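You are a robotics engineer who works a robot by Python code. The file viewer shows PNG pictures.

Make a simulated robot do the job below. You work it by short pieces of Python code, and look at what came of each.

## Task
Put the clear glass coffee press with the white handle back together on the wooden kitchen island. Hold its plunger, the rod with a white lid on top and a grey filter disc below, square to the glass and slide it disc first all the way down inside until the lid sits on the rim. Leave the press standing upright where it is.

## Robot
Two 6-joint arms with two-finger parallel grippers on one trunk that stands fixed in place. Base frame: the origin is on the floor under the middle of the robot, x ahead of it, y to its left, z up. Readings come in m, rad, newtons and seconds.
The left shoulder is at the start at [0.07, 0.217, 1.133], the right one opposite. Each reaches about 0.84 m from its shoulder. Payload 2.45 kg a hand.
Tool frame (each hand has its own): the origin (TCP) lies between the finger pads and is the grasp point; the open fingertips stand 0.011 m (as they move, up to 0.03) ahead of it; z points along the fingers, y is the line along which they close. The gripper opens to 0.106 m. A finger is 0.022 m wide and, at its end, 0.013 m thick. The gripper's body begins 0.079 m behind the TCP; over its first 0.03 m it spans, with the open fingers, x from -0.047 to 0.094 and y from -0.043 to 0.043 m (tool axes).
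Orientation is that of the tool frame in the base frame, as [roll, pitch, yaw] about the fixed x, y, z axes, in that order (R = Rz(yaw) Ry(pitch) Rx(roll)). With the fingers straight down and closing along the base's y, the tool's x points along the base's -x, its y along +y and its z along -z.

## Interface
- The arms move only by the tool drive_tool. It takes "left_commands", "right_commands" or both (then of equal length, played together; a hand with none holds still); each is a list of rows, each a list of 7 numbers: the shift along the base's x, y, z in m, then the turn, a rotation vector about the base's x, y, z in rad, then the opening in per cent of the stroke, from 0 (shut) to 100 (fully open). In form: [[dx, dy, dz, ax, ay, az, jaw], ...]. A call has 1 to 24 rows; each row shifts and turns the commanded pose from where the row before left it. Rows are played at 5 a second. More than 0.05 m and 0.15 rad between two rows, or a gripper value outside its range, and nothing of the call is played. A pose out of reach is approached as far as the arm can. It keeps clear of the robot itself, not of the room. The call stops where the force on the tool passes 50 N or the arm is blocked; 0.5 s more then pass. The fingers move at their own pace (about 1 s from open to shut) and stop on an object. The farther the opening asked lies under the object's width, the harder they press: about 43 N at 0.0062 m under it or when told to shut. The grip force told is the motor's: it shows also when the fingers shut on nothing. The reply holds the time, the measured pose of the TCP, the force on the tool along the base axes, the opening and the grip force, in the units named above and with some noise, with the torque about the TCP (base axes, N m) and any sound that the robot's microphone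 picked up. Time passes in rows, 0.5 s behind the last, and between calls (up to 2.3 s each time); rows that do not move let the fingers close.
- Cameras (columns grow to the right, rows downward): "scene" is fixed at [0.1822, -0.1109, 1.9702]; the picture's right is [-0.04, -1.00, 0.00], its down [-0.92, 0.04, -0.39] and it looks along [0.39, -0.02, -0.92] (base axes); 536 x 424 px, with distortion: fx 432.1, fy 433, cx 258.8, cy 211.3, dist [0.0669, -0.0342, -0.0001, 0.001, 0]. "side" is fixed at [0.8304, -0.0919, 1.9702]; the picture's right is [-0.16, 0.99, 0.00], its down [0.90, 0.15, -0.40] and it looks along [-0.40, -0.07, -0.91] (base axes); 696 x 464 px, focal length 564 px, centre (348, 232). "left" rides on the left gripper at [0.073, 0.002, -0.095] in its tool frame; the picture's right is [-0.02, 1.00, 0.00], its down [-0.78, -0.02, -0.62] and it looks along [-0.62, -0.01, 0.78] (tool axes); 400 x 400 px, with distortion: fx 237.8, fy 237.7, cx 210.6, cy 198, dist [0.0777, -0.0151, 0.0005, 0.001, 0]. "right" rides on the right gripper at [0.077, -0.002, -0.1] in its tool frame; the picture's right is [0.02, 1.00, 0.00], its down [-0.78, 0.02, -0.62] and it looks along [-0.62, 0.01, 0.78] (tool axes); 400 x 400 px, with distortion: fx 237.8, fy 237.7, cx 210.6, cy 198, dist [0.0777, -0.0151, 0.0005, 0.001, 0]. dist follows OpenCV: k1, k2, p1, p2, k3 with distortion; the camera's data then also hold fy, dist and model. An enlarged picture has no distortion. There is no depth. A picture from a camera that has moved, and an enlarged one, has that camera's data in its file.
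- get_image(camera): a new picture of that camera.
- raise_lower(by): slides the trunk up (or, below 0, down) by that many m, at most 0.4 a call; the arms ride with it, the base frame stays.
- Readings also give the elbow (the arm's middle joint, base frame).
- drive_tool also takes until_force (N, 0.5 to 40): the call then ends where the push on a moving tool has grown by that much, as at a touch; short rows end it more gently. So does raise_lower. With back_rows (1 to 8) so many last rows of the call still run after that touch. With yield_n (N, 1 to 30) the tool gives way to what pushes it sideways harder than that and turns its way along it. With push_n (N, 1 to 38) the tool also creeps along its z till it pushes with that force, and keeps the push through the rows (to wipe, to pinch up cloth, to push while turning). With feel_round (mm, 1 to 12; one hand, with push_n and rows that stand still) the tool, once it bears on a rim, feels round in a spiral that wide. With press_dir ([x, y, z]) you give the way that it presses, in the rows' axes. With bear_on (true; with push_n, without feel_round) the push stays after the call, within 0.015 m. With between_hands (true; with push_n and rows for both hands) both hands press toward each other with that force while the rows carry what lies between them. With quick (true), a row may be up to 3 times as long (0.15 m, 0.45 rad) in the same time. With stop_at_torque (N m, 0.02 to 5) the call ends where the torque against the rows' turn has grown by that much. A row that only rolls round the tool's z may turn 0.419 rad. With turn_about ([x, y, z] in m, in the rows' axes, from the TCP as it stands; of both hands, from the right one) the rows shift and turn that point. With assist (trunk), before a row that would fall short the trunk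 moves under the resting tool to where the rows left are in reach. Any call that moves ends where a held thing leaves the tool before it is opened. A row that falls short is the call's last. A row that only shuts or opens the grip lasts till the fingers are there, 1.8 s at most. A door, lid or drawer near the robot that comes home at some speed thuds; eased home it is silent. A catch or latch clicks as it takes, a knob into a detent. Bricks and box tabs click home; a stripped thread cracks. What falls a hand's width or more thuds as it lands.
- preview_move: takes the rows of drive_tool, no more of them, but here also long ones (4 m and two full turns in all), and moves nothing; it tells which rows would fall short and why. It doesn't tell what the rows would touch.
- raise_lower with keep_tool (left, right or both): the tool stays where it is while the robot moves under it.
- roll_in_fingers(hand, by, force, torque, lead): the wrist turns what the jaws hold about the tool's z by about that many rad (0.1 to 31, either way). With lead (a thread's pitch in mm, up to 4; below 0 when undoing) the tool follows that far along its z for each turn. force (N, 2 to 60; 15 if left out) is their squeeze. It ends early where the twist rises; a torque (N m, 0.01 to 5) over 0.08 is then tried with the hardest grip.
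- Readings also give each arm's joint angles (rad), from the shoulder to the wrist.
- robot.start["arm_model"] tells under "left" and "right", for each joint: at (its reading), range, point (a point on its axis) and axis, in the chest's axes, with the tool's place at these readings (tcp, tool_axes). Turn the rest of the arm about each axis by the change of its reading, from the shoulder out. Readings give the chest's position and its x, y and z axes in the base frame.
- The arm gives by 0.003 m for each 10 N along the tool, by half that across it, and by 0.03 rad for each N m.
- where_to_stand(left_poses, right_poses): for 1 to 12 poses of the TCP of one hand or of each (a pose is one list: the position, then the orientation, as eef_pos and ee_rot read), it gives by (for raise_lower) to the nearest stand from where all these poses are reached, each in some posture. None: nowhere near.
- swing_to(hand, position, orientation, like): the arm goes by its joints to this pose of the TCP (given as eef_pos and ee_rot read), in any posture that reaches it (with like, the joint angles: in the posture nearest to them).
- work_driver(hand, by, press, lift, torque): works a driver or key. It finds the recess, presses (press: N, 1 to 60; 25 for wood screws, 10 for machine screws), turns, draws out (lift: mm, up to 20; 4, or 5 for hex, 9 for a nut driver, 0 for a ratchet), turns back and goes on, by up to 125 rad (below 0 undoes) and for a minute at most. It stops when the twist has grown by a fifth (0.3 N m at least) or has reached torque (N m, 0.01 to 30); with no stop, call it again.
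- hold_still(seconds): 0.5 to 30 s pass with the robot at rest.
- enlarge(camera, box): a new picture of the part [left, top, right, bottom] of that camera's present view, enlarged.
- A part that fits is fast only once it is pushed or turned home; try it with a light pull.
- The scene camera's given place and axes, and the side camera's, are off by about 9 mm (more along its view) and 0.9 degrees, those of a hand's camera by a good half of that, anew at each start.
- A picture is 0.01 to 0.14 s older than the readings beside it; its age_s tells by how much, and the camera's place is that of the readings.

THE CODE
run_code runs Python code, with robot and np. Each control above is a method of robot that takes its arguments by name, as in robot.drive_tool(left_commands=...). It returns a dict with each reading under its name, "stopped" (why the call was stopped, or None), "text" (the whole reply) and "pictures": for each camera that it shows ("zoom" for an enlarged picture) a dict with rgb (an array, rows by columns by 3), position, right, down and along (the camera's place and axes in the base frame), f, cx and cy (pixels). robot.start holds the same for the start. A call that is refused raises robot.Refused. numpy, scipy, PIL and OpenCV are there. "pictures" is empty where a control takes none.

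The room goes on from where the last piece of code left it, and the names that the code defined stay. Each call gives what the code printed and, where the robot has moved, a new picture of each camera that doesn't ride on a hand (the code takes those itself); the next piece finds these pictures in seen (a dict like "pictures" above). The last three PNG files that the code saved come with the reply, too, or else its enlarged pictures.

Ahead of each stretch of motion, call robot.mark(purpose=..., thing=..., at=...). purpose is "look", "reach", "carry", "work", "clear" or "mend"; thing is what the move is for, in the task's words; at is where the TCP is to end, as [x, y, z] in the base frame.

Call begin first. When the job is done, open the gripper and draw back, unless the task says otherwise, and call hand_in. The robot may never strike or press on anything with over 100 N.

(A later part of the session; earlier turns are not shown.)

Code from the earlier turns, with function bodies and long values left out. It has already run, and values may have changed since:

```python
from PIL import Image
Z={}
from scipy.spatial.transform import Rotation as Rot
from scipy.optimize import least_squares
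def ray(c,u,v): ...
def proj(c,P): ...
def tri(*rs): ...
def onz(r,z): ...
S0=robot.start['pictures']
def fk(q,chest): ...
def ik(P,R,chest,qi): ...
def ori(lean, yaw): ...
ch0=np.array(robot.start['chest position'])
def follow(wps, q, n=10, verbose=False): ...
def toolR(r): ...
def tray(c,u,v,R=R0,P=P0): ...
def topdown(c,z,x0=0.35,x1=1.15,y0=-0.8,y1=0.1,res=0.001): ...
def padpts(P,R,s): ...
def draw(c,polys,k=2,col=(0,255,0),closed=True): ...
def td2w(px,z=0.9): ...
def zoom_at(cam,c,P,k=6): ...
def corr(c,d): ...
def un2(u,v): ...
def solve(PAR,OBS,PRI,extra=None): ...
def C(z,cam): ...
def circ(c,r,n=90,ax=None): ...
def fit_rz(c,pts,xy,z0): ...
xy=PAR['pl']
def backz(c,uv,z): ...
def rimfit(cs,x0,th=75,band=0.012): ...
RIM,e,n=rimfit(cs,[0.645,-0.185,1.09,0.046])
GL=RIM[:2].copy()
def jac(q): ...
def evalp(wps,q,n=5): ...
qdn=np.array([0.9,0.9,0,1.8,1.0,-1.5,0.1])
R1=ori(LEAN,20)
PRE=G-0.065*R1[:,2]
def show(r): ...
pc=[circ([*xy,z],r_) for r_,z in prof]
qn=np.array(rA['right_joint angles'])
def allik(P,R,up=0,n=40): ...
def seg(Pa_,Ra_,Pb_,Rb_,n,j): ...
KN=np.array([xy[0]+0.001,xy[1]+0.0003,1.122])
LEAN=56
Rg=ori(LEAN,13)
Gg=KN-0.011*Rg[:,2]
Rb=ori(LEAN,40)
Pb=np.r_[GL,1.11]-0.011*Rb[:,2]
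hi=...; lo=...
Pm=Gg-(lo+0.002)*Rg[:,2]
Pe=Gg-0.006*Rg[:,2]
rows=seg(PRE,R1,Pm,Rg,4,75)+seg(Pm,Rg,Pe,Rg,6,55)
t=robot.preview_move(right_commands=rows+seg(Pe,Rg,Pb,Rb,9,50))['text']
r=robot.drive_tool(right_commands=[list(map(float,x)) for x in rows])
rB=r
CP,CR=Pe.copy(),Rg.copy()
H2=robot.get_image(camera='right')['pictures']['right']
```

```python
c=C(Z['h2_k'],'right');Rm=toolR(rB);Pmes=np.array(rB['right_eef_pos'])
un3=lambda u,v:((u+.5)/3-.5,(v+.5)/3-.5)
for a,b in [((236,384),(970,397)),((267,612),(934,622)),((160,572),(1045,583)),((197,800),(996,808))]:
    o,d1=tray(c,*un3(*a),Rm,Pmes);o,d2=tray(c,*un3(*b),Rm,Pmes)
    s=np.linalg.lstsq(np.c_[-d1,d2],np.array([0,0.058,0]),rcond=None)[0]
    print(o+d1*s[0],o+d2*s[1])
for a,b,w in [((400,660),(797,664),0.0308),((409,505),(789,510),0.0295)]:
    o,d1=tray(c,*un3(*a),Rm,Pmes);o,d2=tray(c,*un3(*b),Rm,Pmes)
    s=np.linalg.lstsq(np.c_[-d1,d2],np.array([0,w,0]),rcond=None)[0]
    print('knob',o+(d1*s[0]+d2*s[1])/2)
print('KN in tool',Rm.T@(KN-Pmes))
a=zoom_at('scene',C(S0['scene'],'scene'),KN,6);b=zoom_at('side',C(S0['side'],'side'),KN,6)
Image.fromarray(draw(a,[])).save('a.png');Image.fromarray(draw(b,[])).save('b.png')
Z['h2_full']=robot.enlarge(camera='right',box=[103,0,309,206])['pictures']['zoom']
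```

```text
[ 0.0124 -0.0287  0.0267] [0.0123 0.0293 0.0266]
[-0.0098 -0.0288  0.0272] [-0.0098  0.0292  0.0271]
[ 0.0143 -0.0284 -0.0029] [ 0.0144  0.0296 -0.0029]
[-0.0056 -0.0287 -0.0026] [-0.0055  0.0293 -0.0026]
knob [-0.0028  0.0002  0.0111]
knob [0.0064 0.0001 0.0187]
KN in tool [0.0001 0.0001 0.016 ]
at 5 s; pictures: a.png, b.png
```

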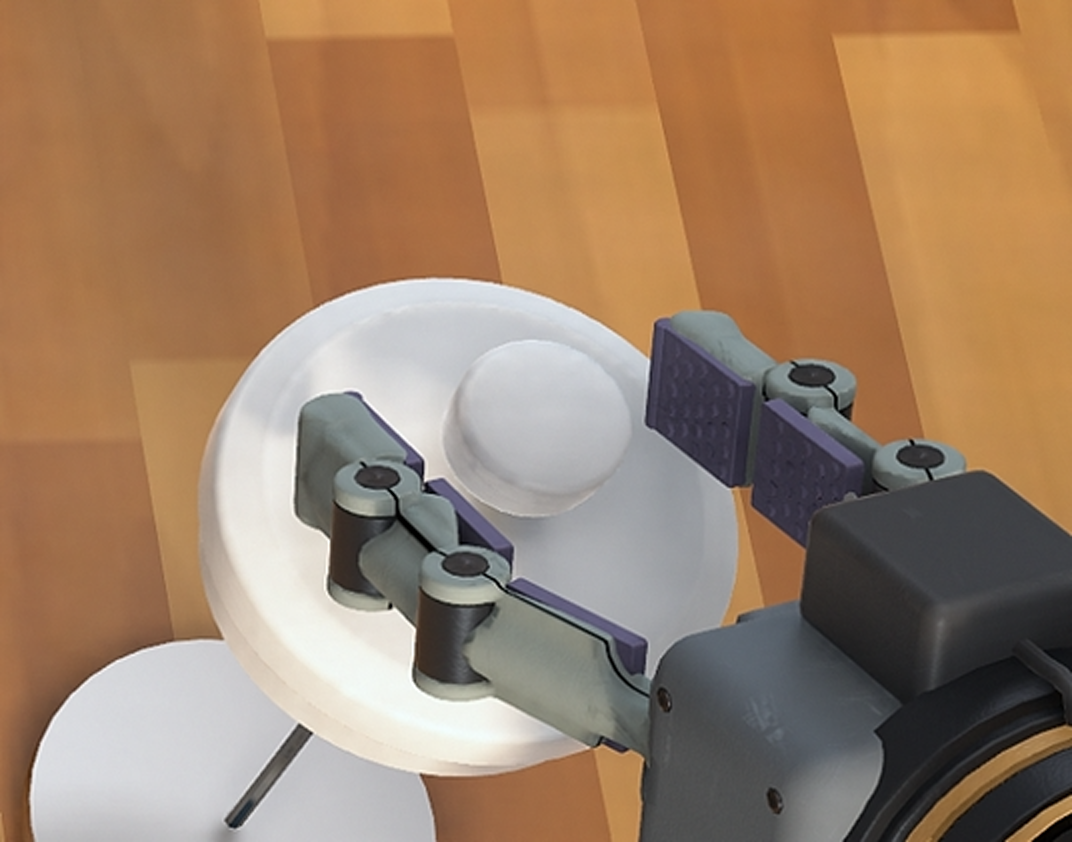

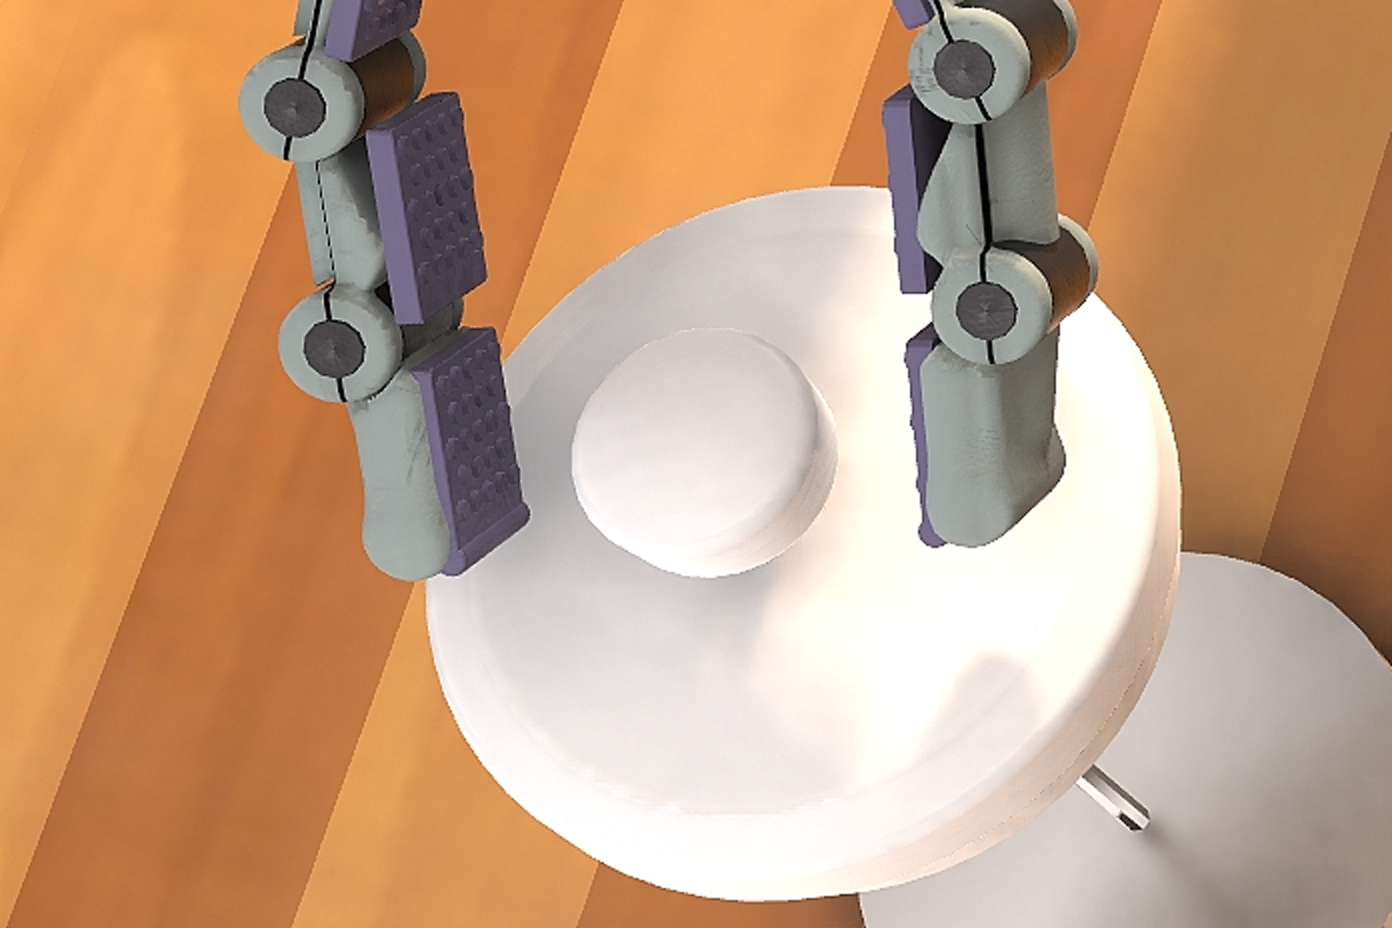

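```python
robot.mark(purpose='reach',thing='plunger',at=CP.tolist())
JAW=18
r=robot.drive_tool(right_commands=[[0,0,0,0,0,0,j] for j in [42,34,30,26,JAW,JAW]]);show(r);rC=r
Z['h3_full']=robot.enlarge(camera='right',box=[103,0,309,206])['pictures']['zoom']
Image.fromarray(np.hstack([draw(Z['h2_full'],[]),draw(Z['h3_full'],[])])).save('a.png')
Z['scene_pl2']=zoom_at('scene',C(S0['scene'],'scene'),[*xy,1.02],5);Z['side_pl2']=zoom_at('side',C(S0['side'],'side'),[*xy,1.02],5)
Image.fromarray(draw(C(Z['scene_pl2'],'scene'),pc)).save('b.png')
Image.fromarray(draw(C(Z['side_pl2'],'side'),pc)).save('c.png')
```

```text
stopped None
  clock 7.3
  right_eef_pos [0.6079, -0.4913, 1.1327]
  right_ee_rot [3.138, 0.979, -2.919]
  right_force [0.6, -1.2, 1.5]
  right_moment [-0.04, -0.03, 0.0]
  right_finger_gap 0.0311
  right_grip_force 38.1
  right_joint angles [0.724, 1.136, 0.0, 1.506, 1.344, -1.316, -0.237]
  chest position [0.002, -0.0007, 1.1325]
at 7 s; pictures: scene, side, a.png, b.png, c.png
```

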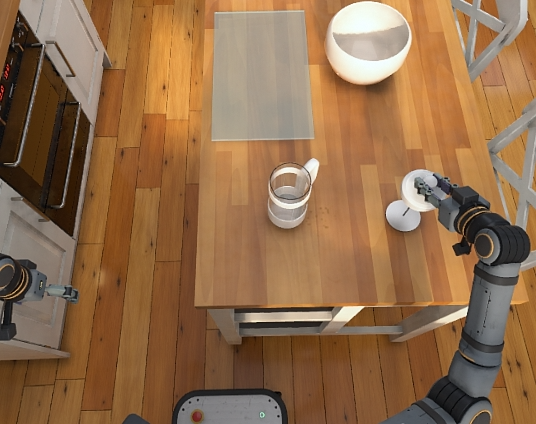

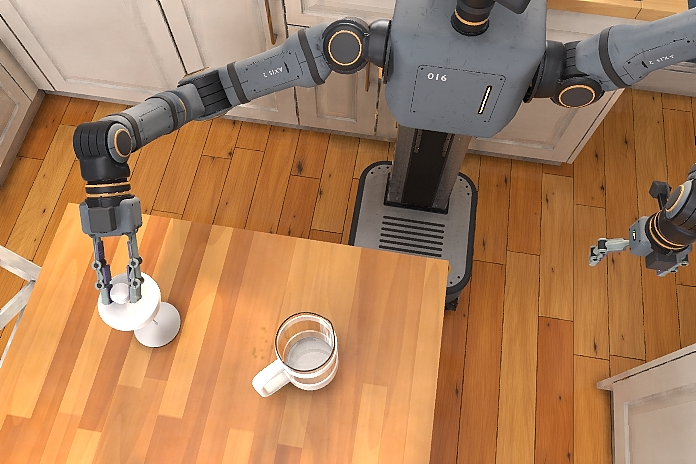

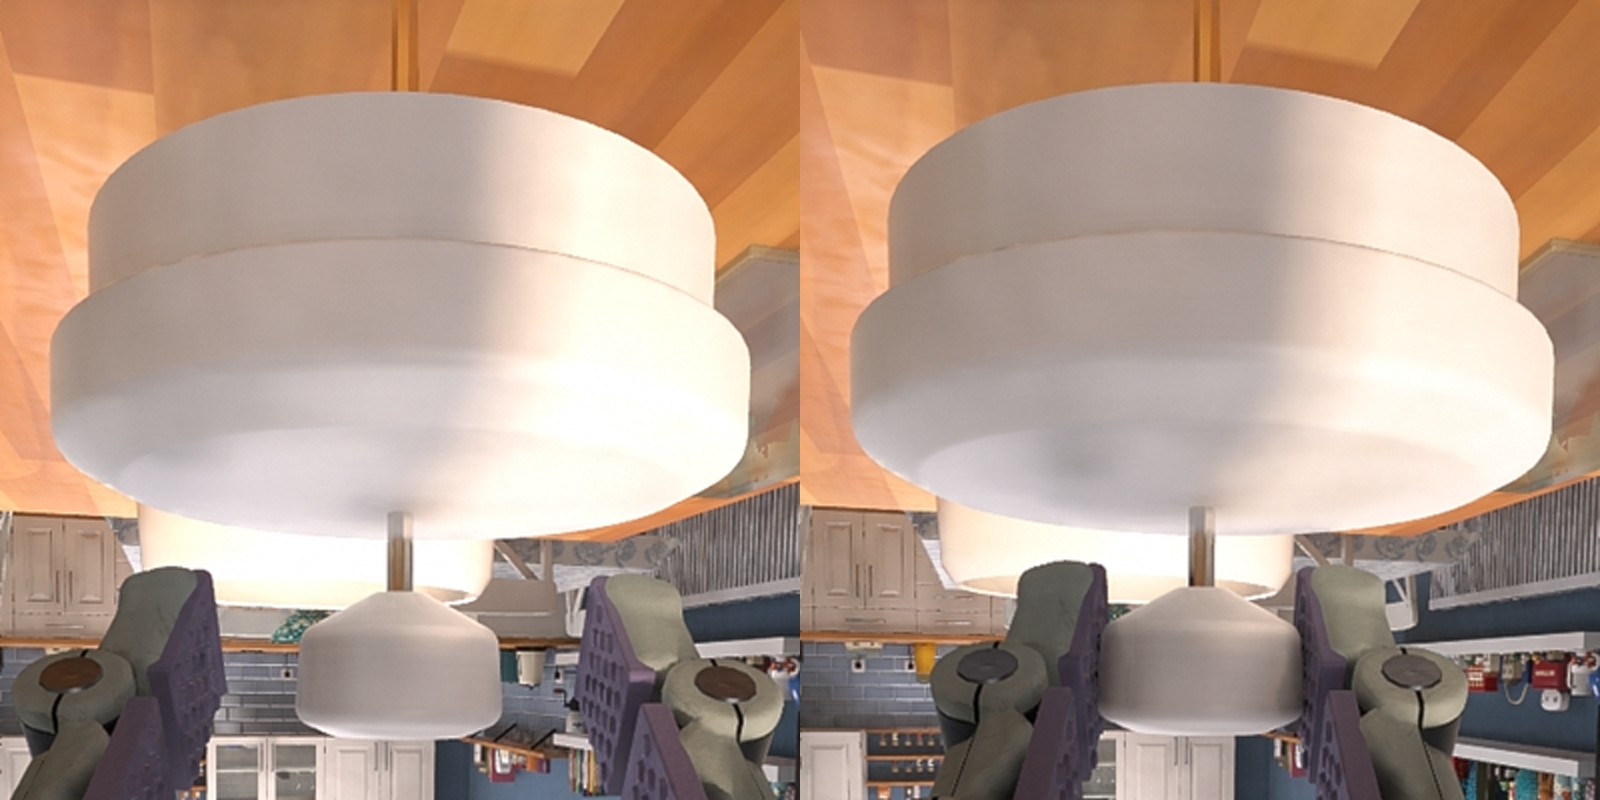

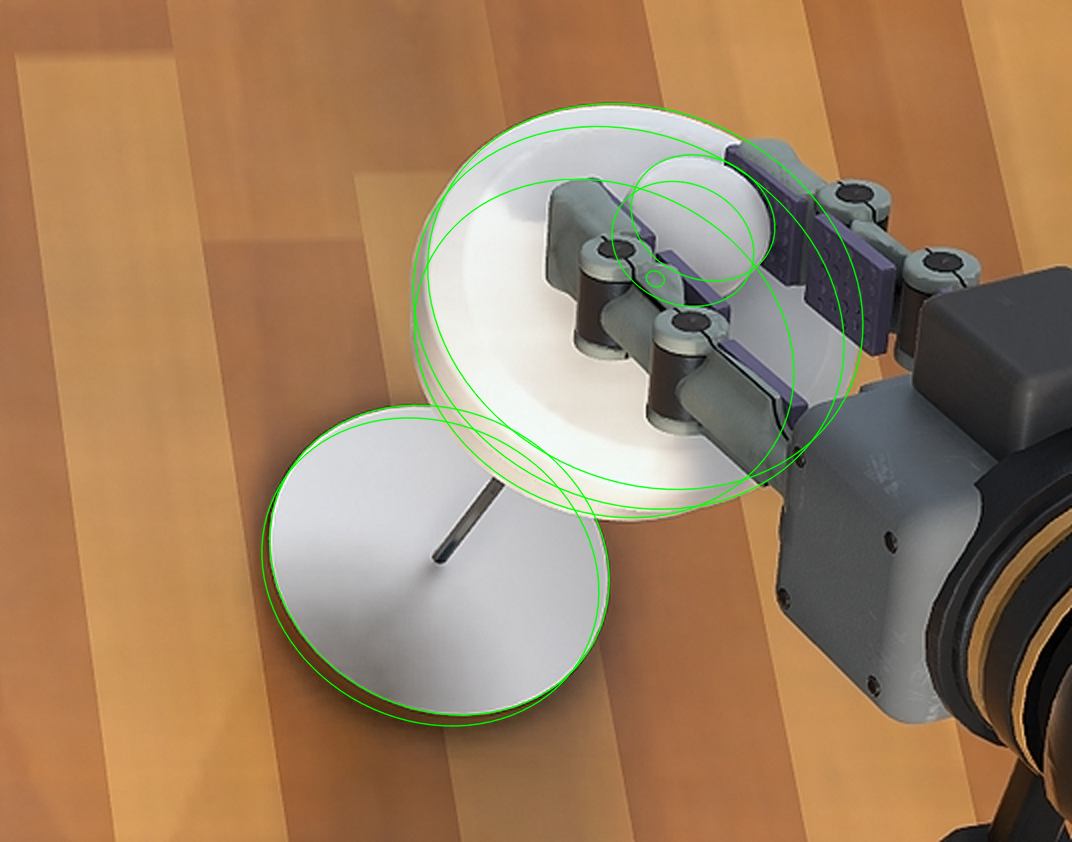

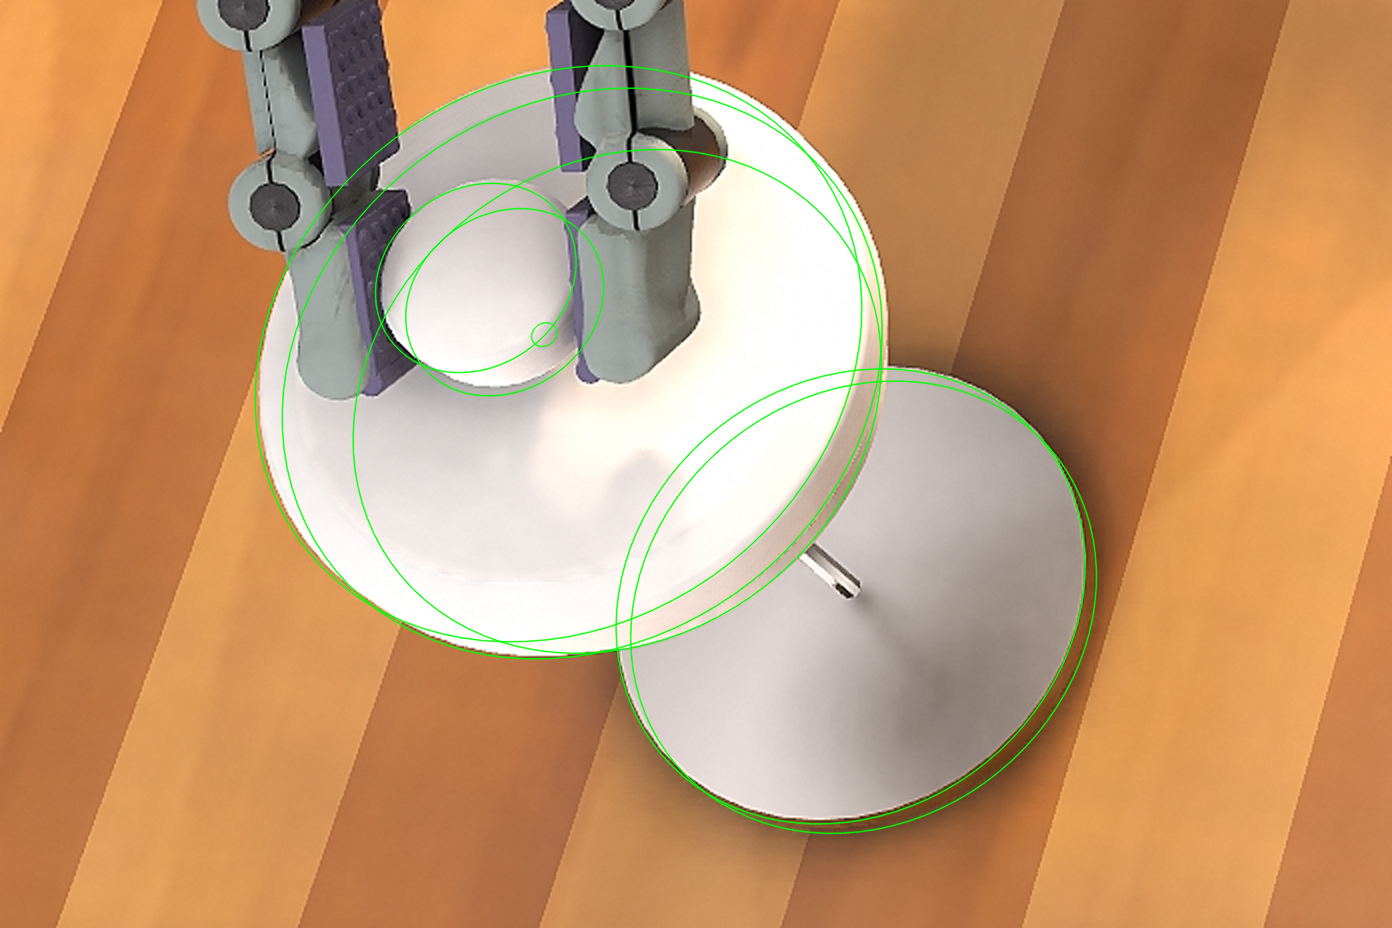

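```python
robot.mark(purpose='carry',thing='plunger',at=(CP+[0,0,0.205]).tolist())
r=robot.raise_lower(by=0.205);show(r);rD=r
CP0=CP.copy();CP=CP+[0,0,0.205];print(CP)
Z['h4_full']=robot.enlarge(camera='right',box=[103,0,309,206])['pictures']['zoom']
Image.fromarray(np.hstack([draw(Z['h3_full'],[]),draw(Z['h4_full'],[])])).save('a.png')
pc2=[p+[0,0,0.205] for p in pc]
Z['scene_pl3']=zoom_at('scene',C(S0['scene'],'scene'),[*xy,1.225],3.6);Z['side_pl3']=zoom_at('side',C(S0['side'],'side'),[*xy,1.225],3.8)
Image.fromarray(draw(C(Z['scene_pl3'],'scene'),pc2)).save('b.png')
Image.fromarray(draw(C(Z['side_pl3'],'side'),pc2)).save('c.png')
```

```text
stopped None
  clock 10.2
  right_eef_pos [0.6073, -0.4922, 1.3362]
  right_ee_rot [3.138, 0.977, -2.921]
  right_force [0.1, -0.9, -1.8]
  right_moment [0.0, 0.03, 0.07]
  right_finger_gap 0.0311
  right_grip_force 38.3
  right_joint angles [0.721, 1.138, 0.0, 1.506, 1.346, -1.314, -0.237]
  chest position [0.0028, -0.0003, 1.3387]
[ 0.6067 -0.4926  1.3365]
at 10 s; pictures: scene, side, a.png, b.png, c.png
```

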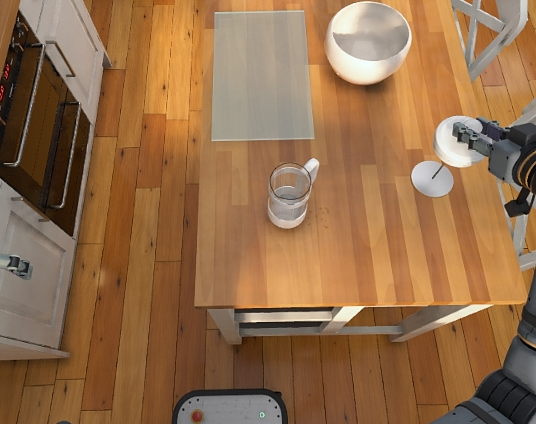

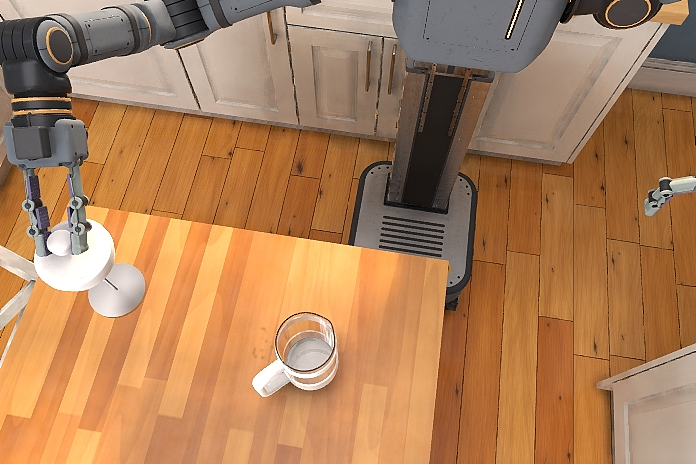

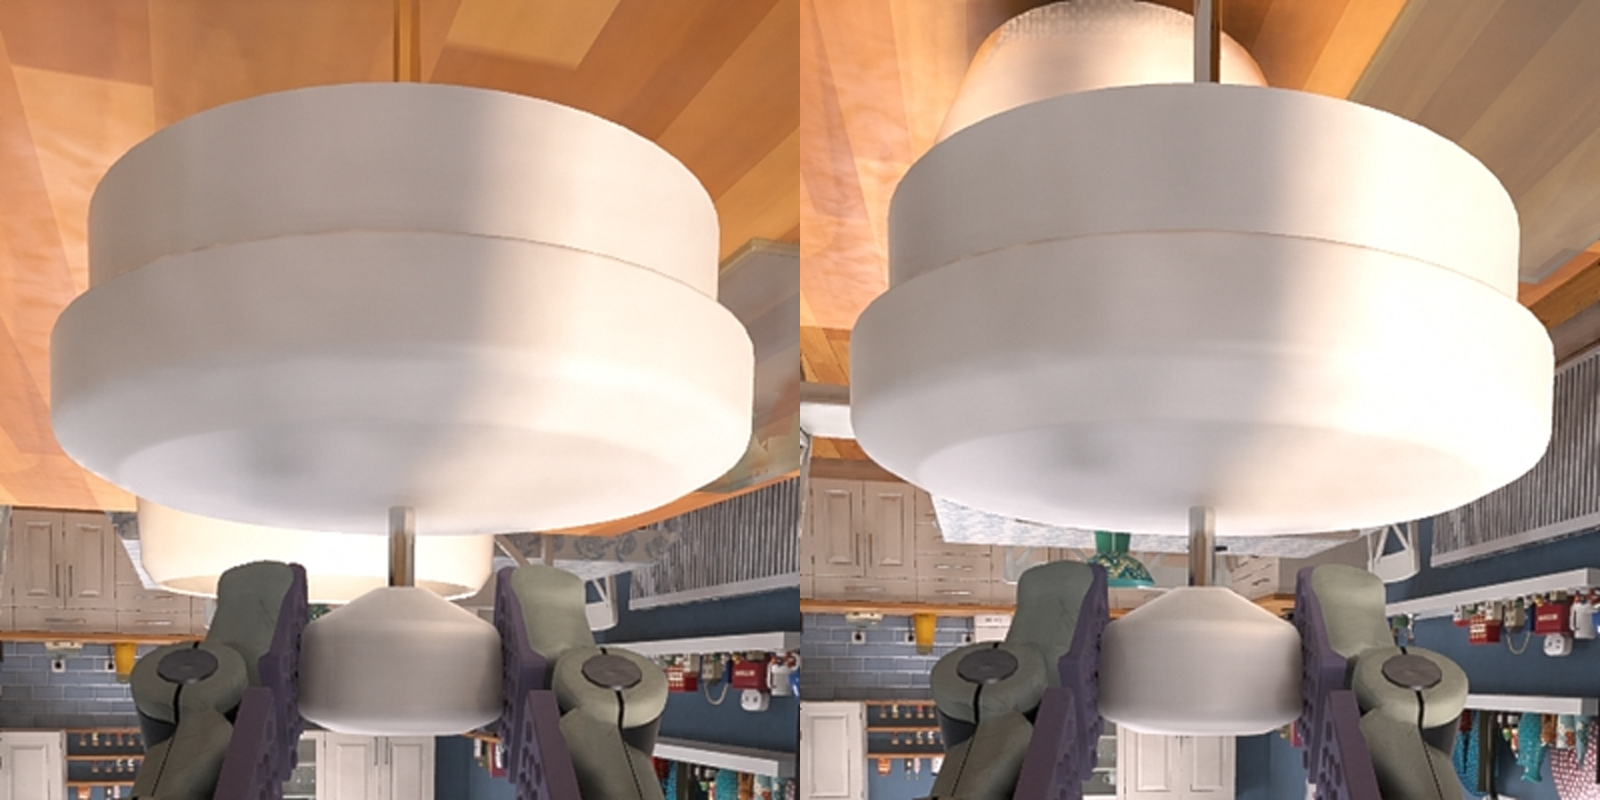

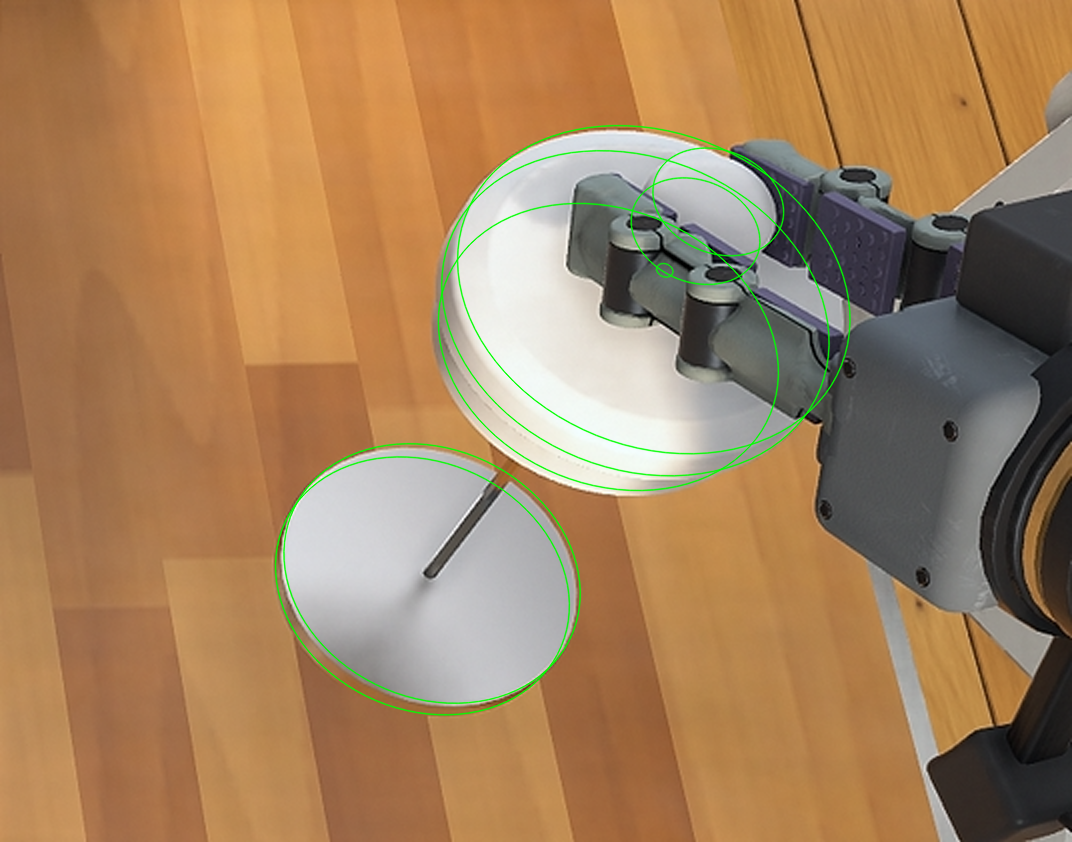

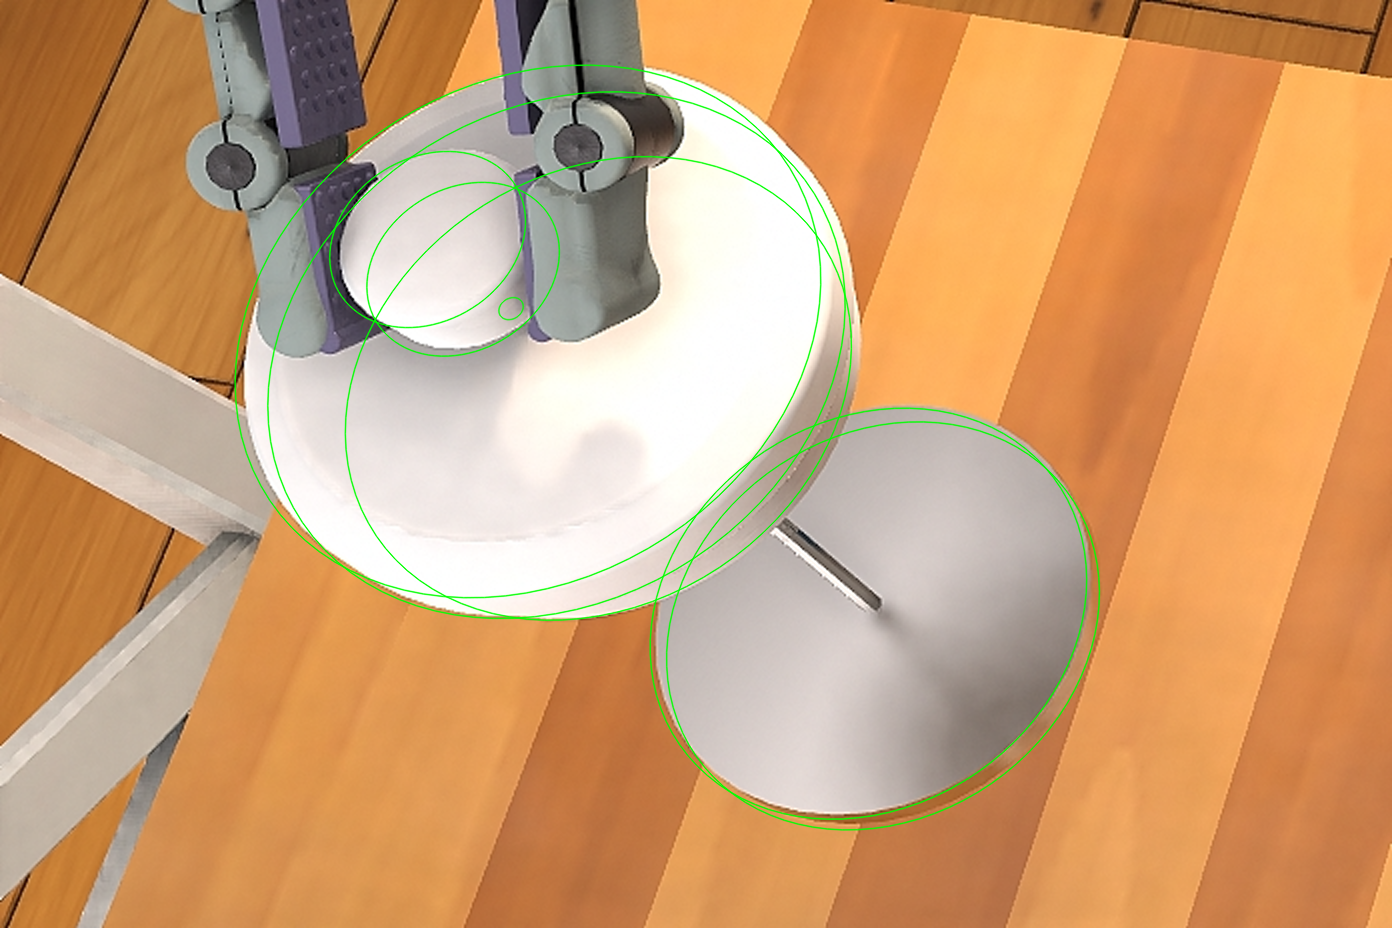

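```python
def path_rows(poses,jaw):
    rows=[];P,R=CP,CR
    for i,(p,r_) in enumerate(poses):
        j=jaw[i] if hasattr(jaw,'__len__') else jaw
        rows.append([*map(float,p-P),*map(float,Rot.from_matrix(r_@R.T).as_rotvec()),float(j)]);P,R=p,r_
    return rows
D0=np.r_[xy+[-0.0004,0.0004],0.9274+0.2045]   # disc bottom centre
dT=CR.T@(D0-CP)
D1=np.r_[GL,1.111]
N=15;poses=[]
ss=lambda t:t*t*(3-2*t)
for t in np.linspace(0,1,N+1)[1:]:
    s=ss(min(1,t/0.93));sz=ss(np.clip((t-0.55)/0.45,0,1))
    D=np.r_[D0[:2]*(1-s)+D1[:2]*s,D0[2]*(1-sz)+D1[2]*sz];R_=ori(LEAN,13+(42-13)*s)
    poses.append((D-R_@dT,R_))
rows=path_rows(poses,JAW)
t=robot.preview_move(right_commands=rows+[[0,0,-0.042,0,0,0,JAW]]*4)['text'];print(t);assert t.startswith('every')
robot.mark(purpose='carry',thing='plunger',at=poses[-1][0].tolist())
r=robot.drive_tool(right_commands=rows);show(r);rE=r
CP,CR=poses[-1];print(CP,Rot.from_matrix(toolR(r)@CR.T).as_rotvec())
def look_press(zc,k1=4,k2=4.5):
    return C(zoom_at('scene',C(S0['scene'],'scene'),[*GL,zc],k1),'scene'),C(zoom_at('side',C(S0['side'],'side'),[*GL,zc],k2),'side')
V=look_press(1.2)
pc3=[p+(D1-np.r_[xy,0.9274]) for p in pc]
Image.fromarray(draw(V[0],pc3)).save('a.png');Image.fromarray(draw(V[1],pc3)).save('b.png')
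Z['h5_full']=robot.enlarge(camera='right',box=[103,0,309,206])['pictures']['zoom']
Image.fromarray(np.hstack([draw(Z['h3_full'],[]),draw(Z['h5_full'],[])])).save('c.png')
```

```text
every row is in reach
stopped None
  clock 14.3
  right_eef_pos [0.6319, -0.2007, 1.3165]
  right_ee_rot [3.131, 0.975, -2.42]
  right_force [0.6, -0.2, -0.9]
  right_moment [-0.04, 0.0, 0.01]
  right_finger_gap 0.0311
  right_grip_force 38.4
  right_joint angles [0.864, 0.386, 0.0, 1.724, 0.983, -1.681, -0.318]
  chest position [0.0041, 0.0002, 1.3372]
[ 0.6318 -0.2002  1.3156] [ 0.0028  0.0057 -0.0027]
at 14 s; pictures: scene, side, a.png, b.png, c.png
```

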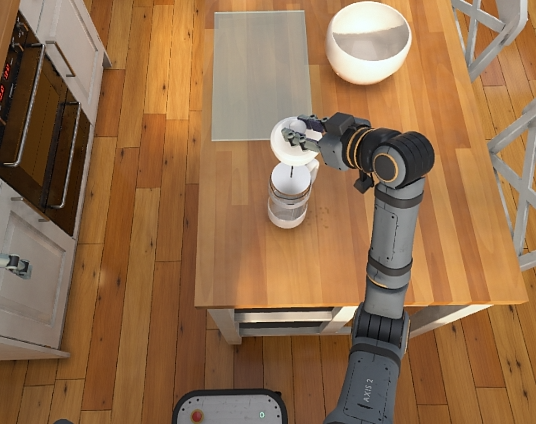

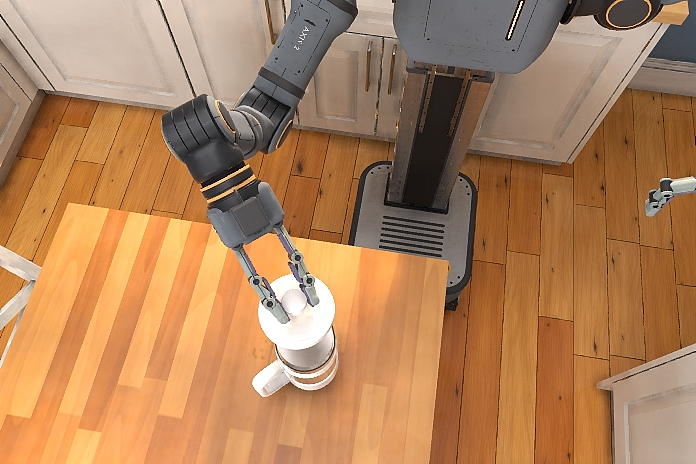

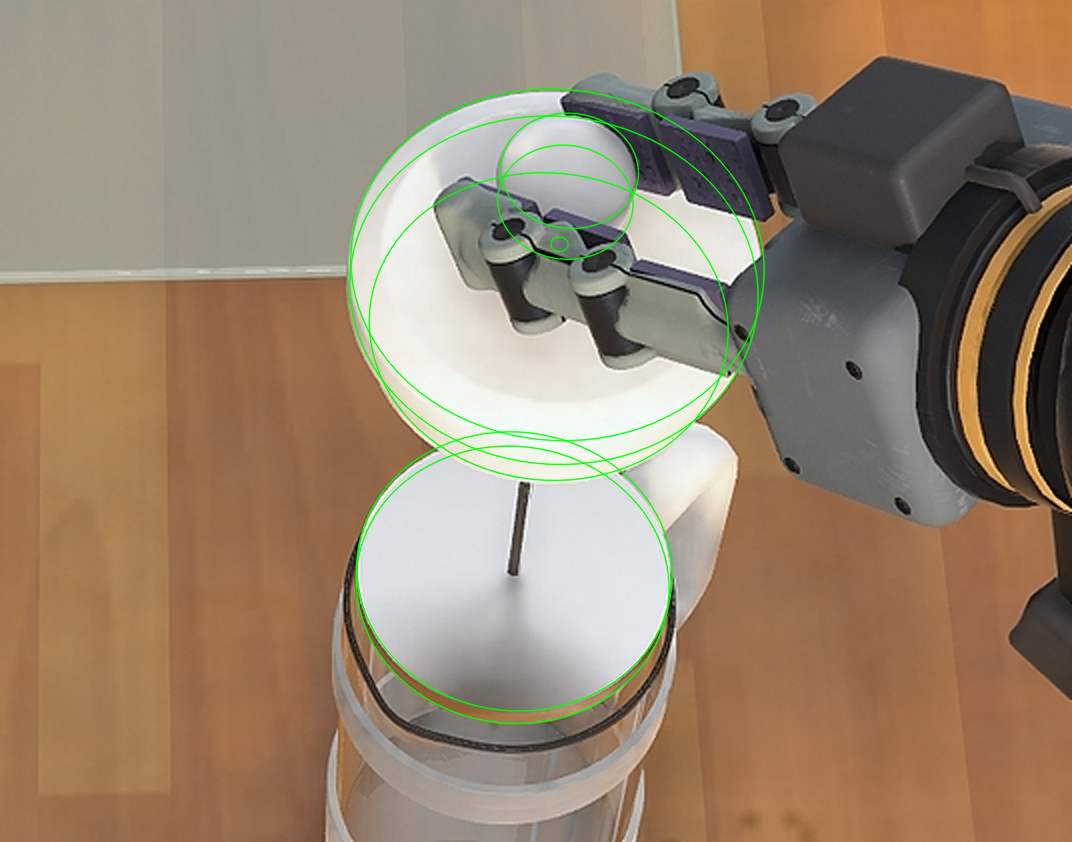

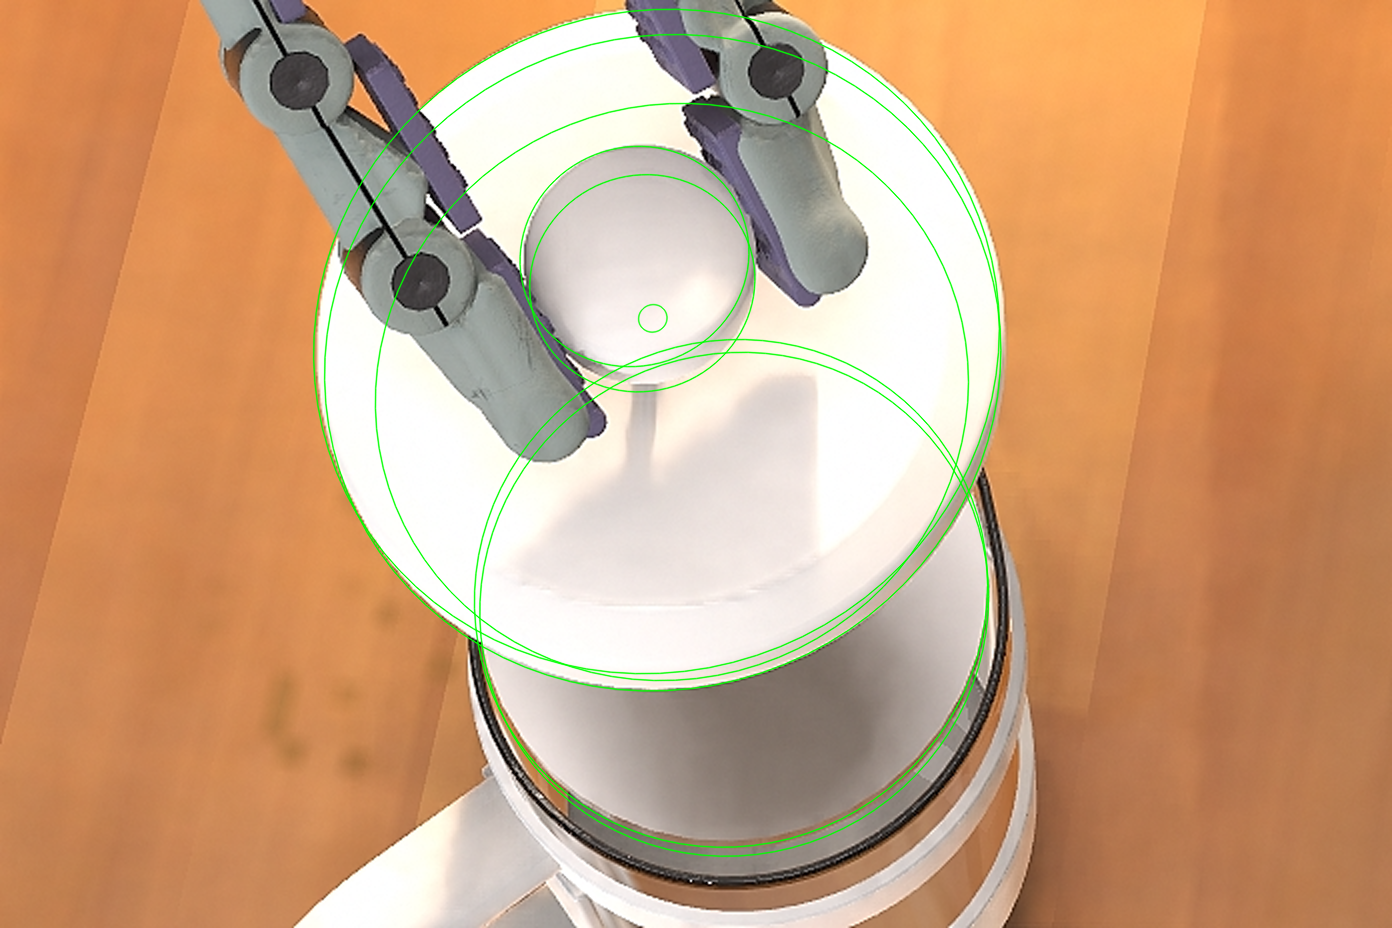

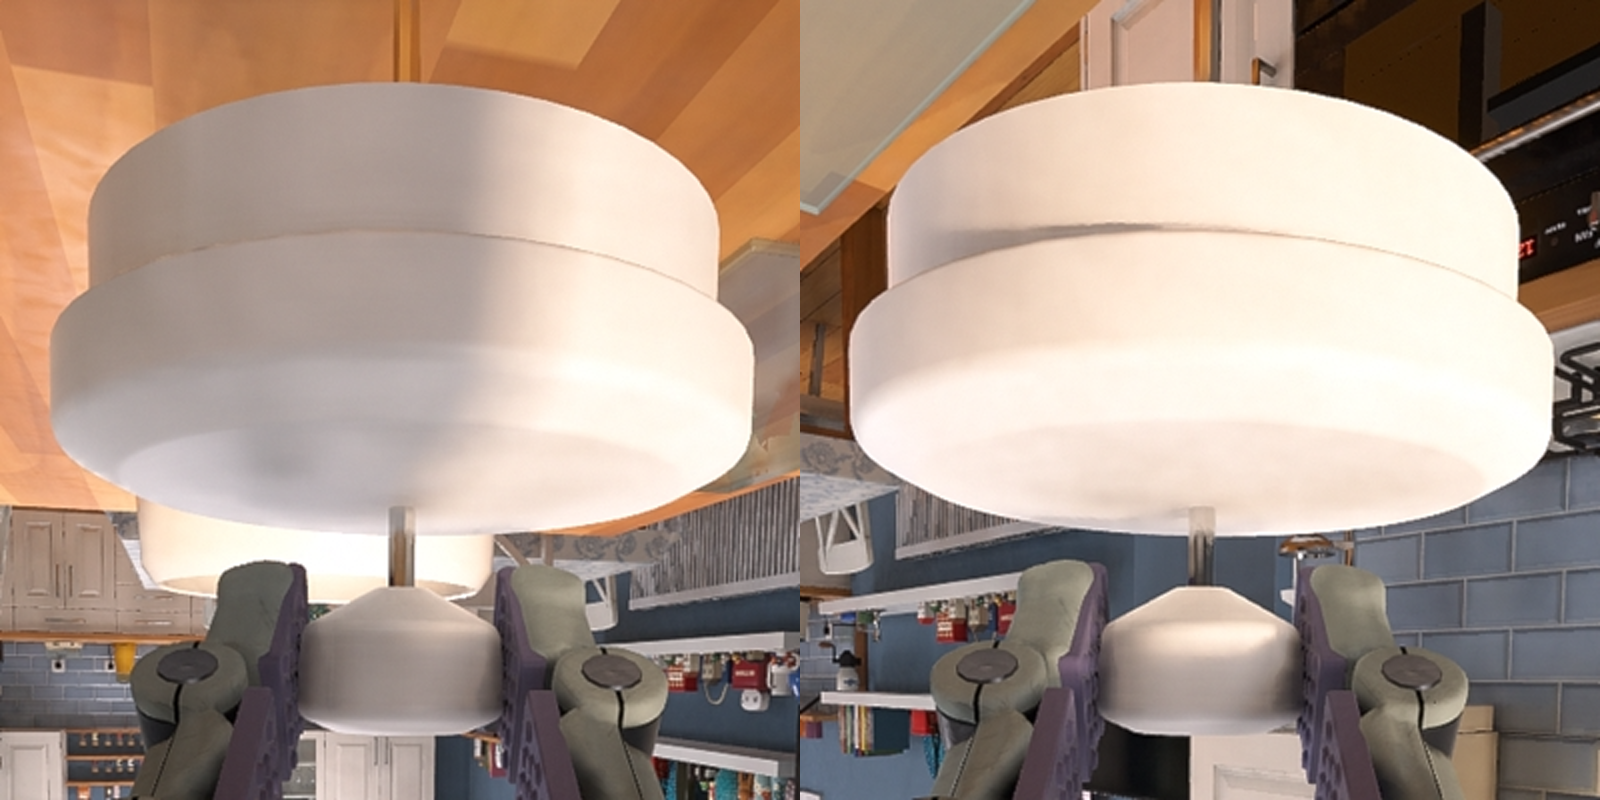

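```python
from scipy.ndimage import map_coordinates,gaussian_filter
def edgefit(cs,cen,rad,occ=None,L=5,only=None,thr=18):
    cen=np.array(cen,float);E=[]
    for k,c in enumerate(cs):
        B=gaussian_filter(c['rgb'][...,2].astype(float),0.7)
        P=circ(cen,rad,120);uv=proj(c,P);n=proj(c,circ(cen,rad*1.01,120))-uv;n/=np.linalg.norm(n,axis=1)[:,None]
        pts=[]
        for p,u,m in zip(P,uv,n):
            if occ is not None and any(np.linalg.norm(backz(c,u,o[2])[0,:2]-o[:2])<o[3] for o in occ): continue
            if only is not None and not only(c,p-cen,cen): continue
            s=np.arange(-L,L+.01,.25);q=u+np.outer(s,m)
            v=map_coordinates(B,[q[:,1],q[:,0]],order=3,mode='nearest');g=-np.gradient(v,.25);i=g.argmax()
            if g[i]>thr and 2<i<len(s)-3: pts.append(q[i])
        E.append(np.array(pts))
    f=lambda x:np.concatenate([np.linalg.norm(backz(c,e,x[2])[:,:2]-x[:2],axis=1)-x[3] for c,e in zip(cs,E)])
    s=least_squares(f,[*cen,rad],loss='cauchy',f_scale=0.0002,x_scale=0.001)
    return s.x,np.median(abs(s.fun)),[len(e) for e in E]
far=lambda c,d,cen:d[:2]@(cen-c['position'])[:2]>0.1*np.linalg.norm(d[:2])*np.linalg.norm((cen-c['position'])[:2])
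def plunger_fit(cs,Db):
    Db=np.array(Db);occ=[np.r_[Db+[0,0,h],rr] for h,rr in [(0.135,0.047),(0.152,0.052),(0.163,0.052)]]
    a=edgefit(cs,Db+[0,0,0.008],0.0436,occ);b=edgefit(cs,Db+[0,0,0.1626],0.0487,None,only=far)
    print('disc',a,'\nlid',b,'\n  lid-disc',b[0][:3]-a[0][:3]);return a[0],b[0]
ref=plunger_fit([C(Z['scene_pl'],'scene'),C(Z['side_pl'],'side')],np.r_[xy,0.9274])
_=plunger_fit([C(Z['scene_pl3'],'scene'),C(Z['side_pl3'],'side')],D0)
now=plunger_fit(V,D1)
print('disc - rim',now[0][:3]-RIM[:3],' lid - rim',now[1][:3]-RIM[:3])
```

```text
disc (array([ 0.6193, -0.4897,  0.936 ,  0.0434]), np.float64(8.747748649871531e-05), [94, 82]) 
lid (array([ 0.6191, -0.4893,  1.0899,  0.0489]), np.float64(9.349886789953438e-05), [56, 56]) 
  lid-disc [-0.0002  0.0003  0.154 ]
disc (array([ 0.6185, -0.4889,  1.14  ,  0.0434]), np.float64(9.593545118187496e-05), [118, 75]) 
lid (array([ 0.6184, -0.4888,  1.2942,  0.0488]), np.float64(0.00010297830824517601), [39, 38]) 
  lid-disc [-0.      0.0001  0.1542]
disc (array([ 0.6402, -0.1912,  1.1191,  0.0434]), np.float64(6.212732761068374e-05), [75, 50]) 
lid (array([ 0.6404, -0.191 ,  1.2733,  0.0487]), np.float64(4.668315902690151e-05), [33, 40]) 
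  lid-disc [0.0003 0.0002 0.1542]
disc - rim [-0.0009  0.0002  0.0199]  lid - rim [-0.0006  0.0004  0.1741]
at 14 s; pictures: none, as the robot has not moved
```

```python
steps=[[0.0008,-0.0002,-0.004],[0,0,-0.004],[0,0,-0.004],[0,0,-0.004],[0,0,-0.005]]+[[0,0,-0.0195]]*6
d=np.sum(steps,0)
robot.mark(purpose='work',thing='plunger',at=(CP+[0.0008,-0.0002,-0.163]).tolist())
r=robot.drive_tool(right_commands=[s+[0,0,0,JAW] for s in steps],until_force=5);show(r);rF=r
print(CP+d)
dz=r['right_eef_pos'][2]-rE['right_eef_pos'][2];print(dz)
D2=D1+[0,0,dz]
V=look_press(D2[2]+0.11,4.5,4.8)
Image.fromarray(draw(V[0],[circ(RIM[:3],RIM[3])])).save('a.png');Image.fromarray(draw(V[1],[circ(RIM[:3],RIM[3])])).save('b.png')
Z['h6_full']=robot.enlarge(camera='right',box=[103,0,309,206])['pictures']['zoom']
Image.fromarray(np.hstack([draw(Z['h5_full'],[]),draw(Z['h6_full'],[])])).save('c.png')
```

```text
stopped None
  clock 20.5
  right_eef_pos [0.6326, -0.202, 1.1785]
  right_ee_rot [3.134, 0.975, -2.42]
  right_force [0.2, -0.3, -2.0]
  right_moment [-0.02, 0.02, 0.01]
  right_finger_gap 0.0311
  right_grip_force 38.1
  right_joint angles [0.52, 0.408, 0.0, 1.766, 0.984, -1.415, -0.471]
  chest position [0.0039, 0.0003, 1.3372]
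[ 0.6326 -0.2004  1.1776]
-0.1379999999999999
at 21 s; pictures: scene, side, a.png, b.png, c.png
```

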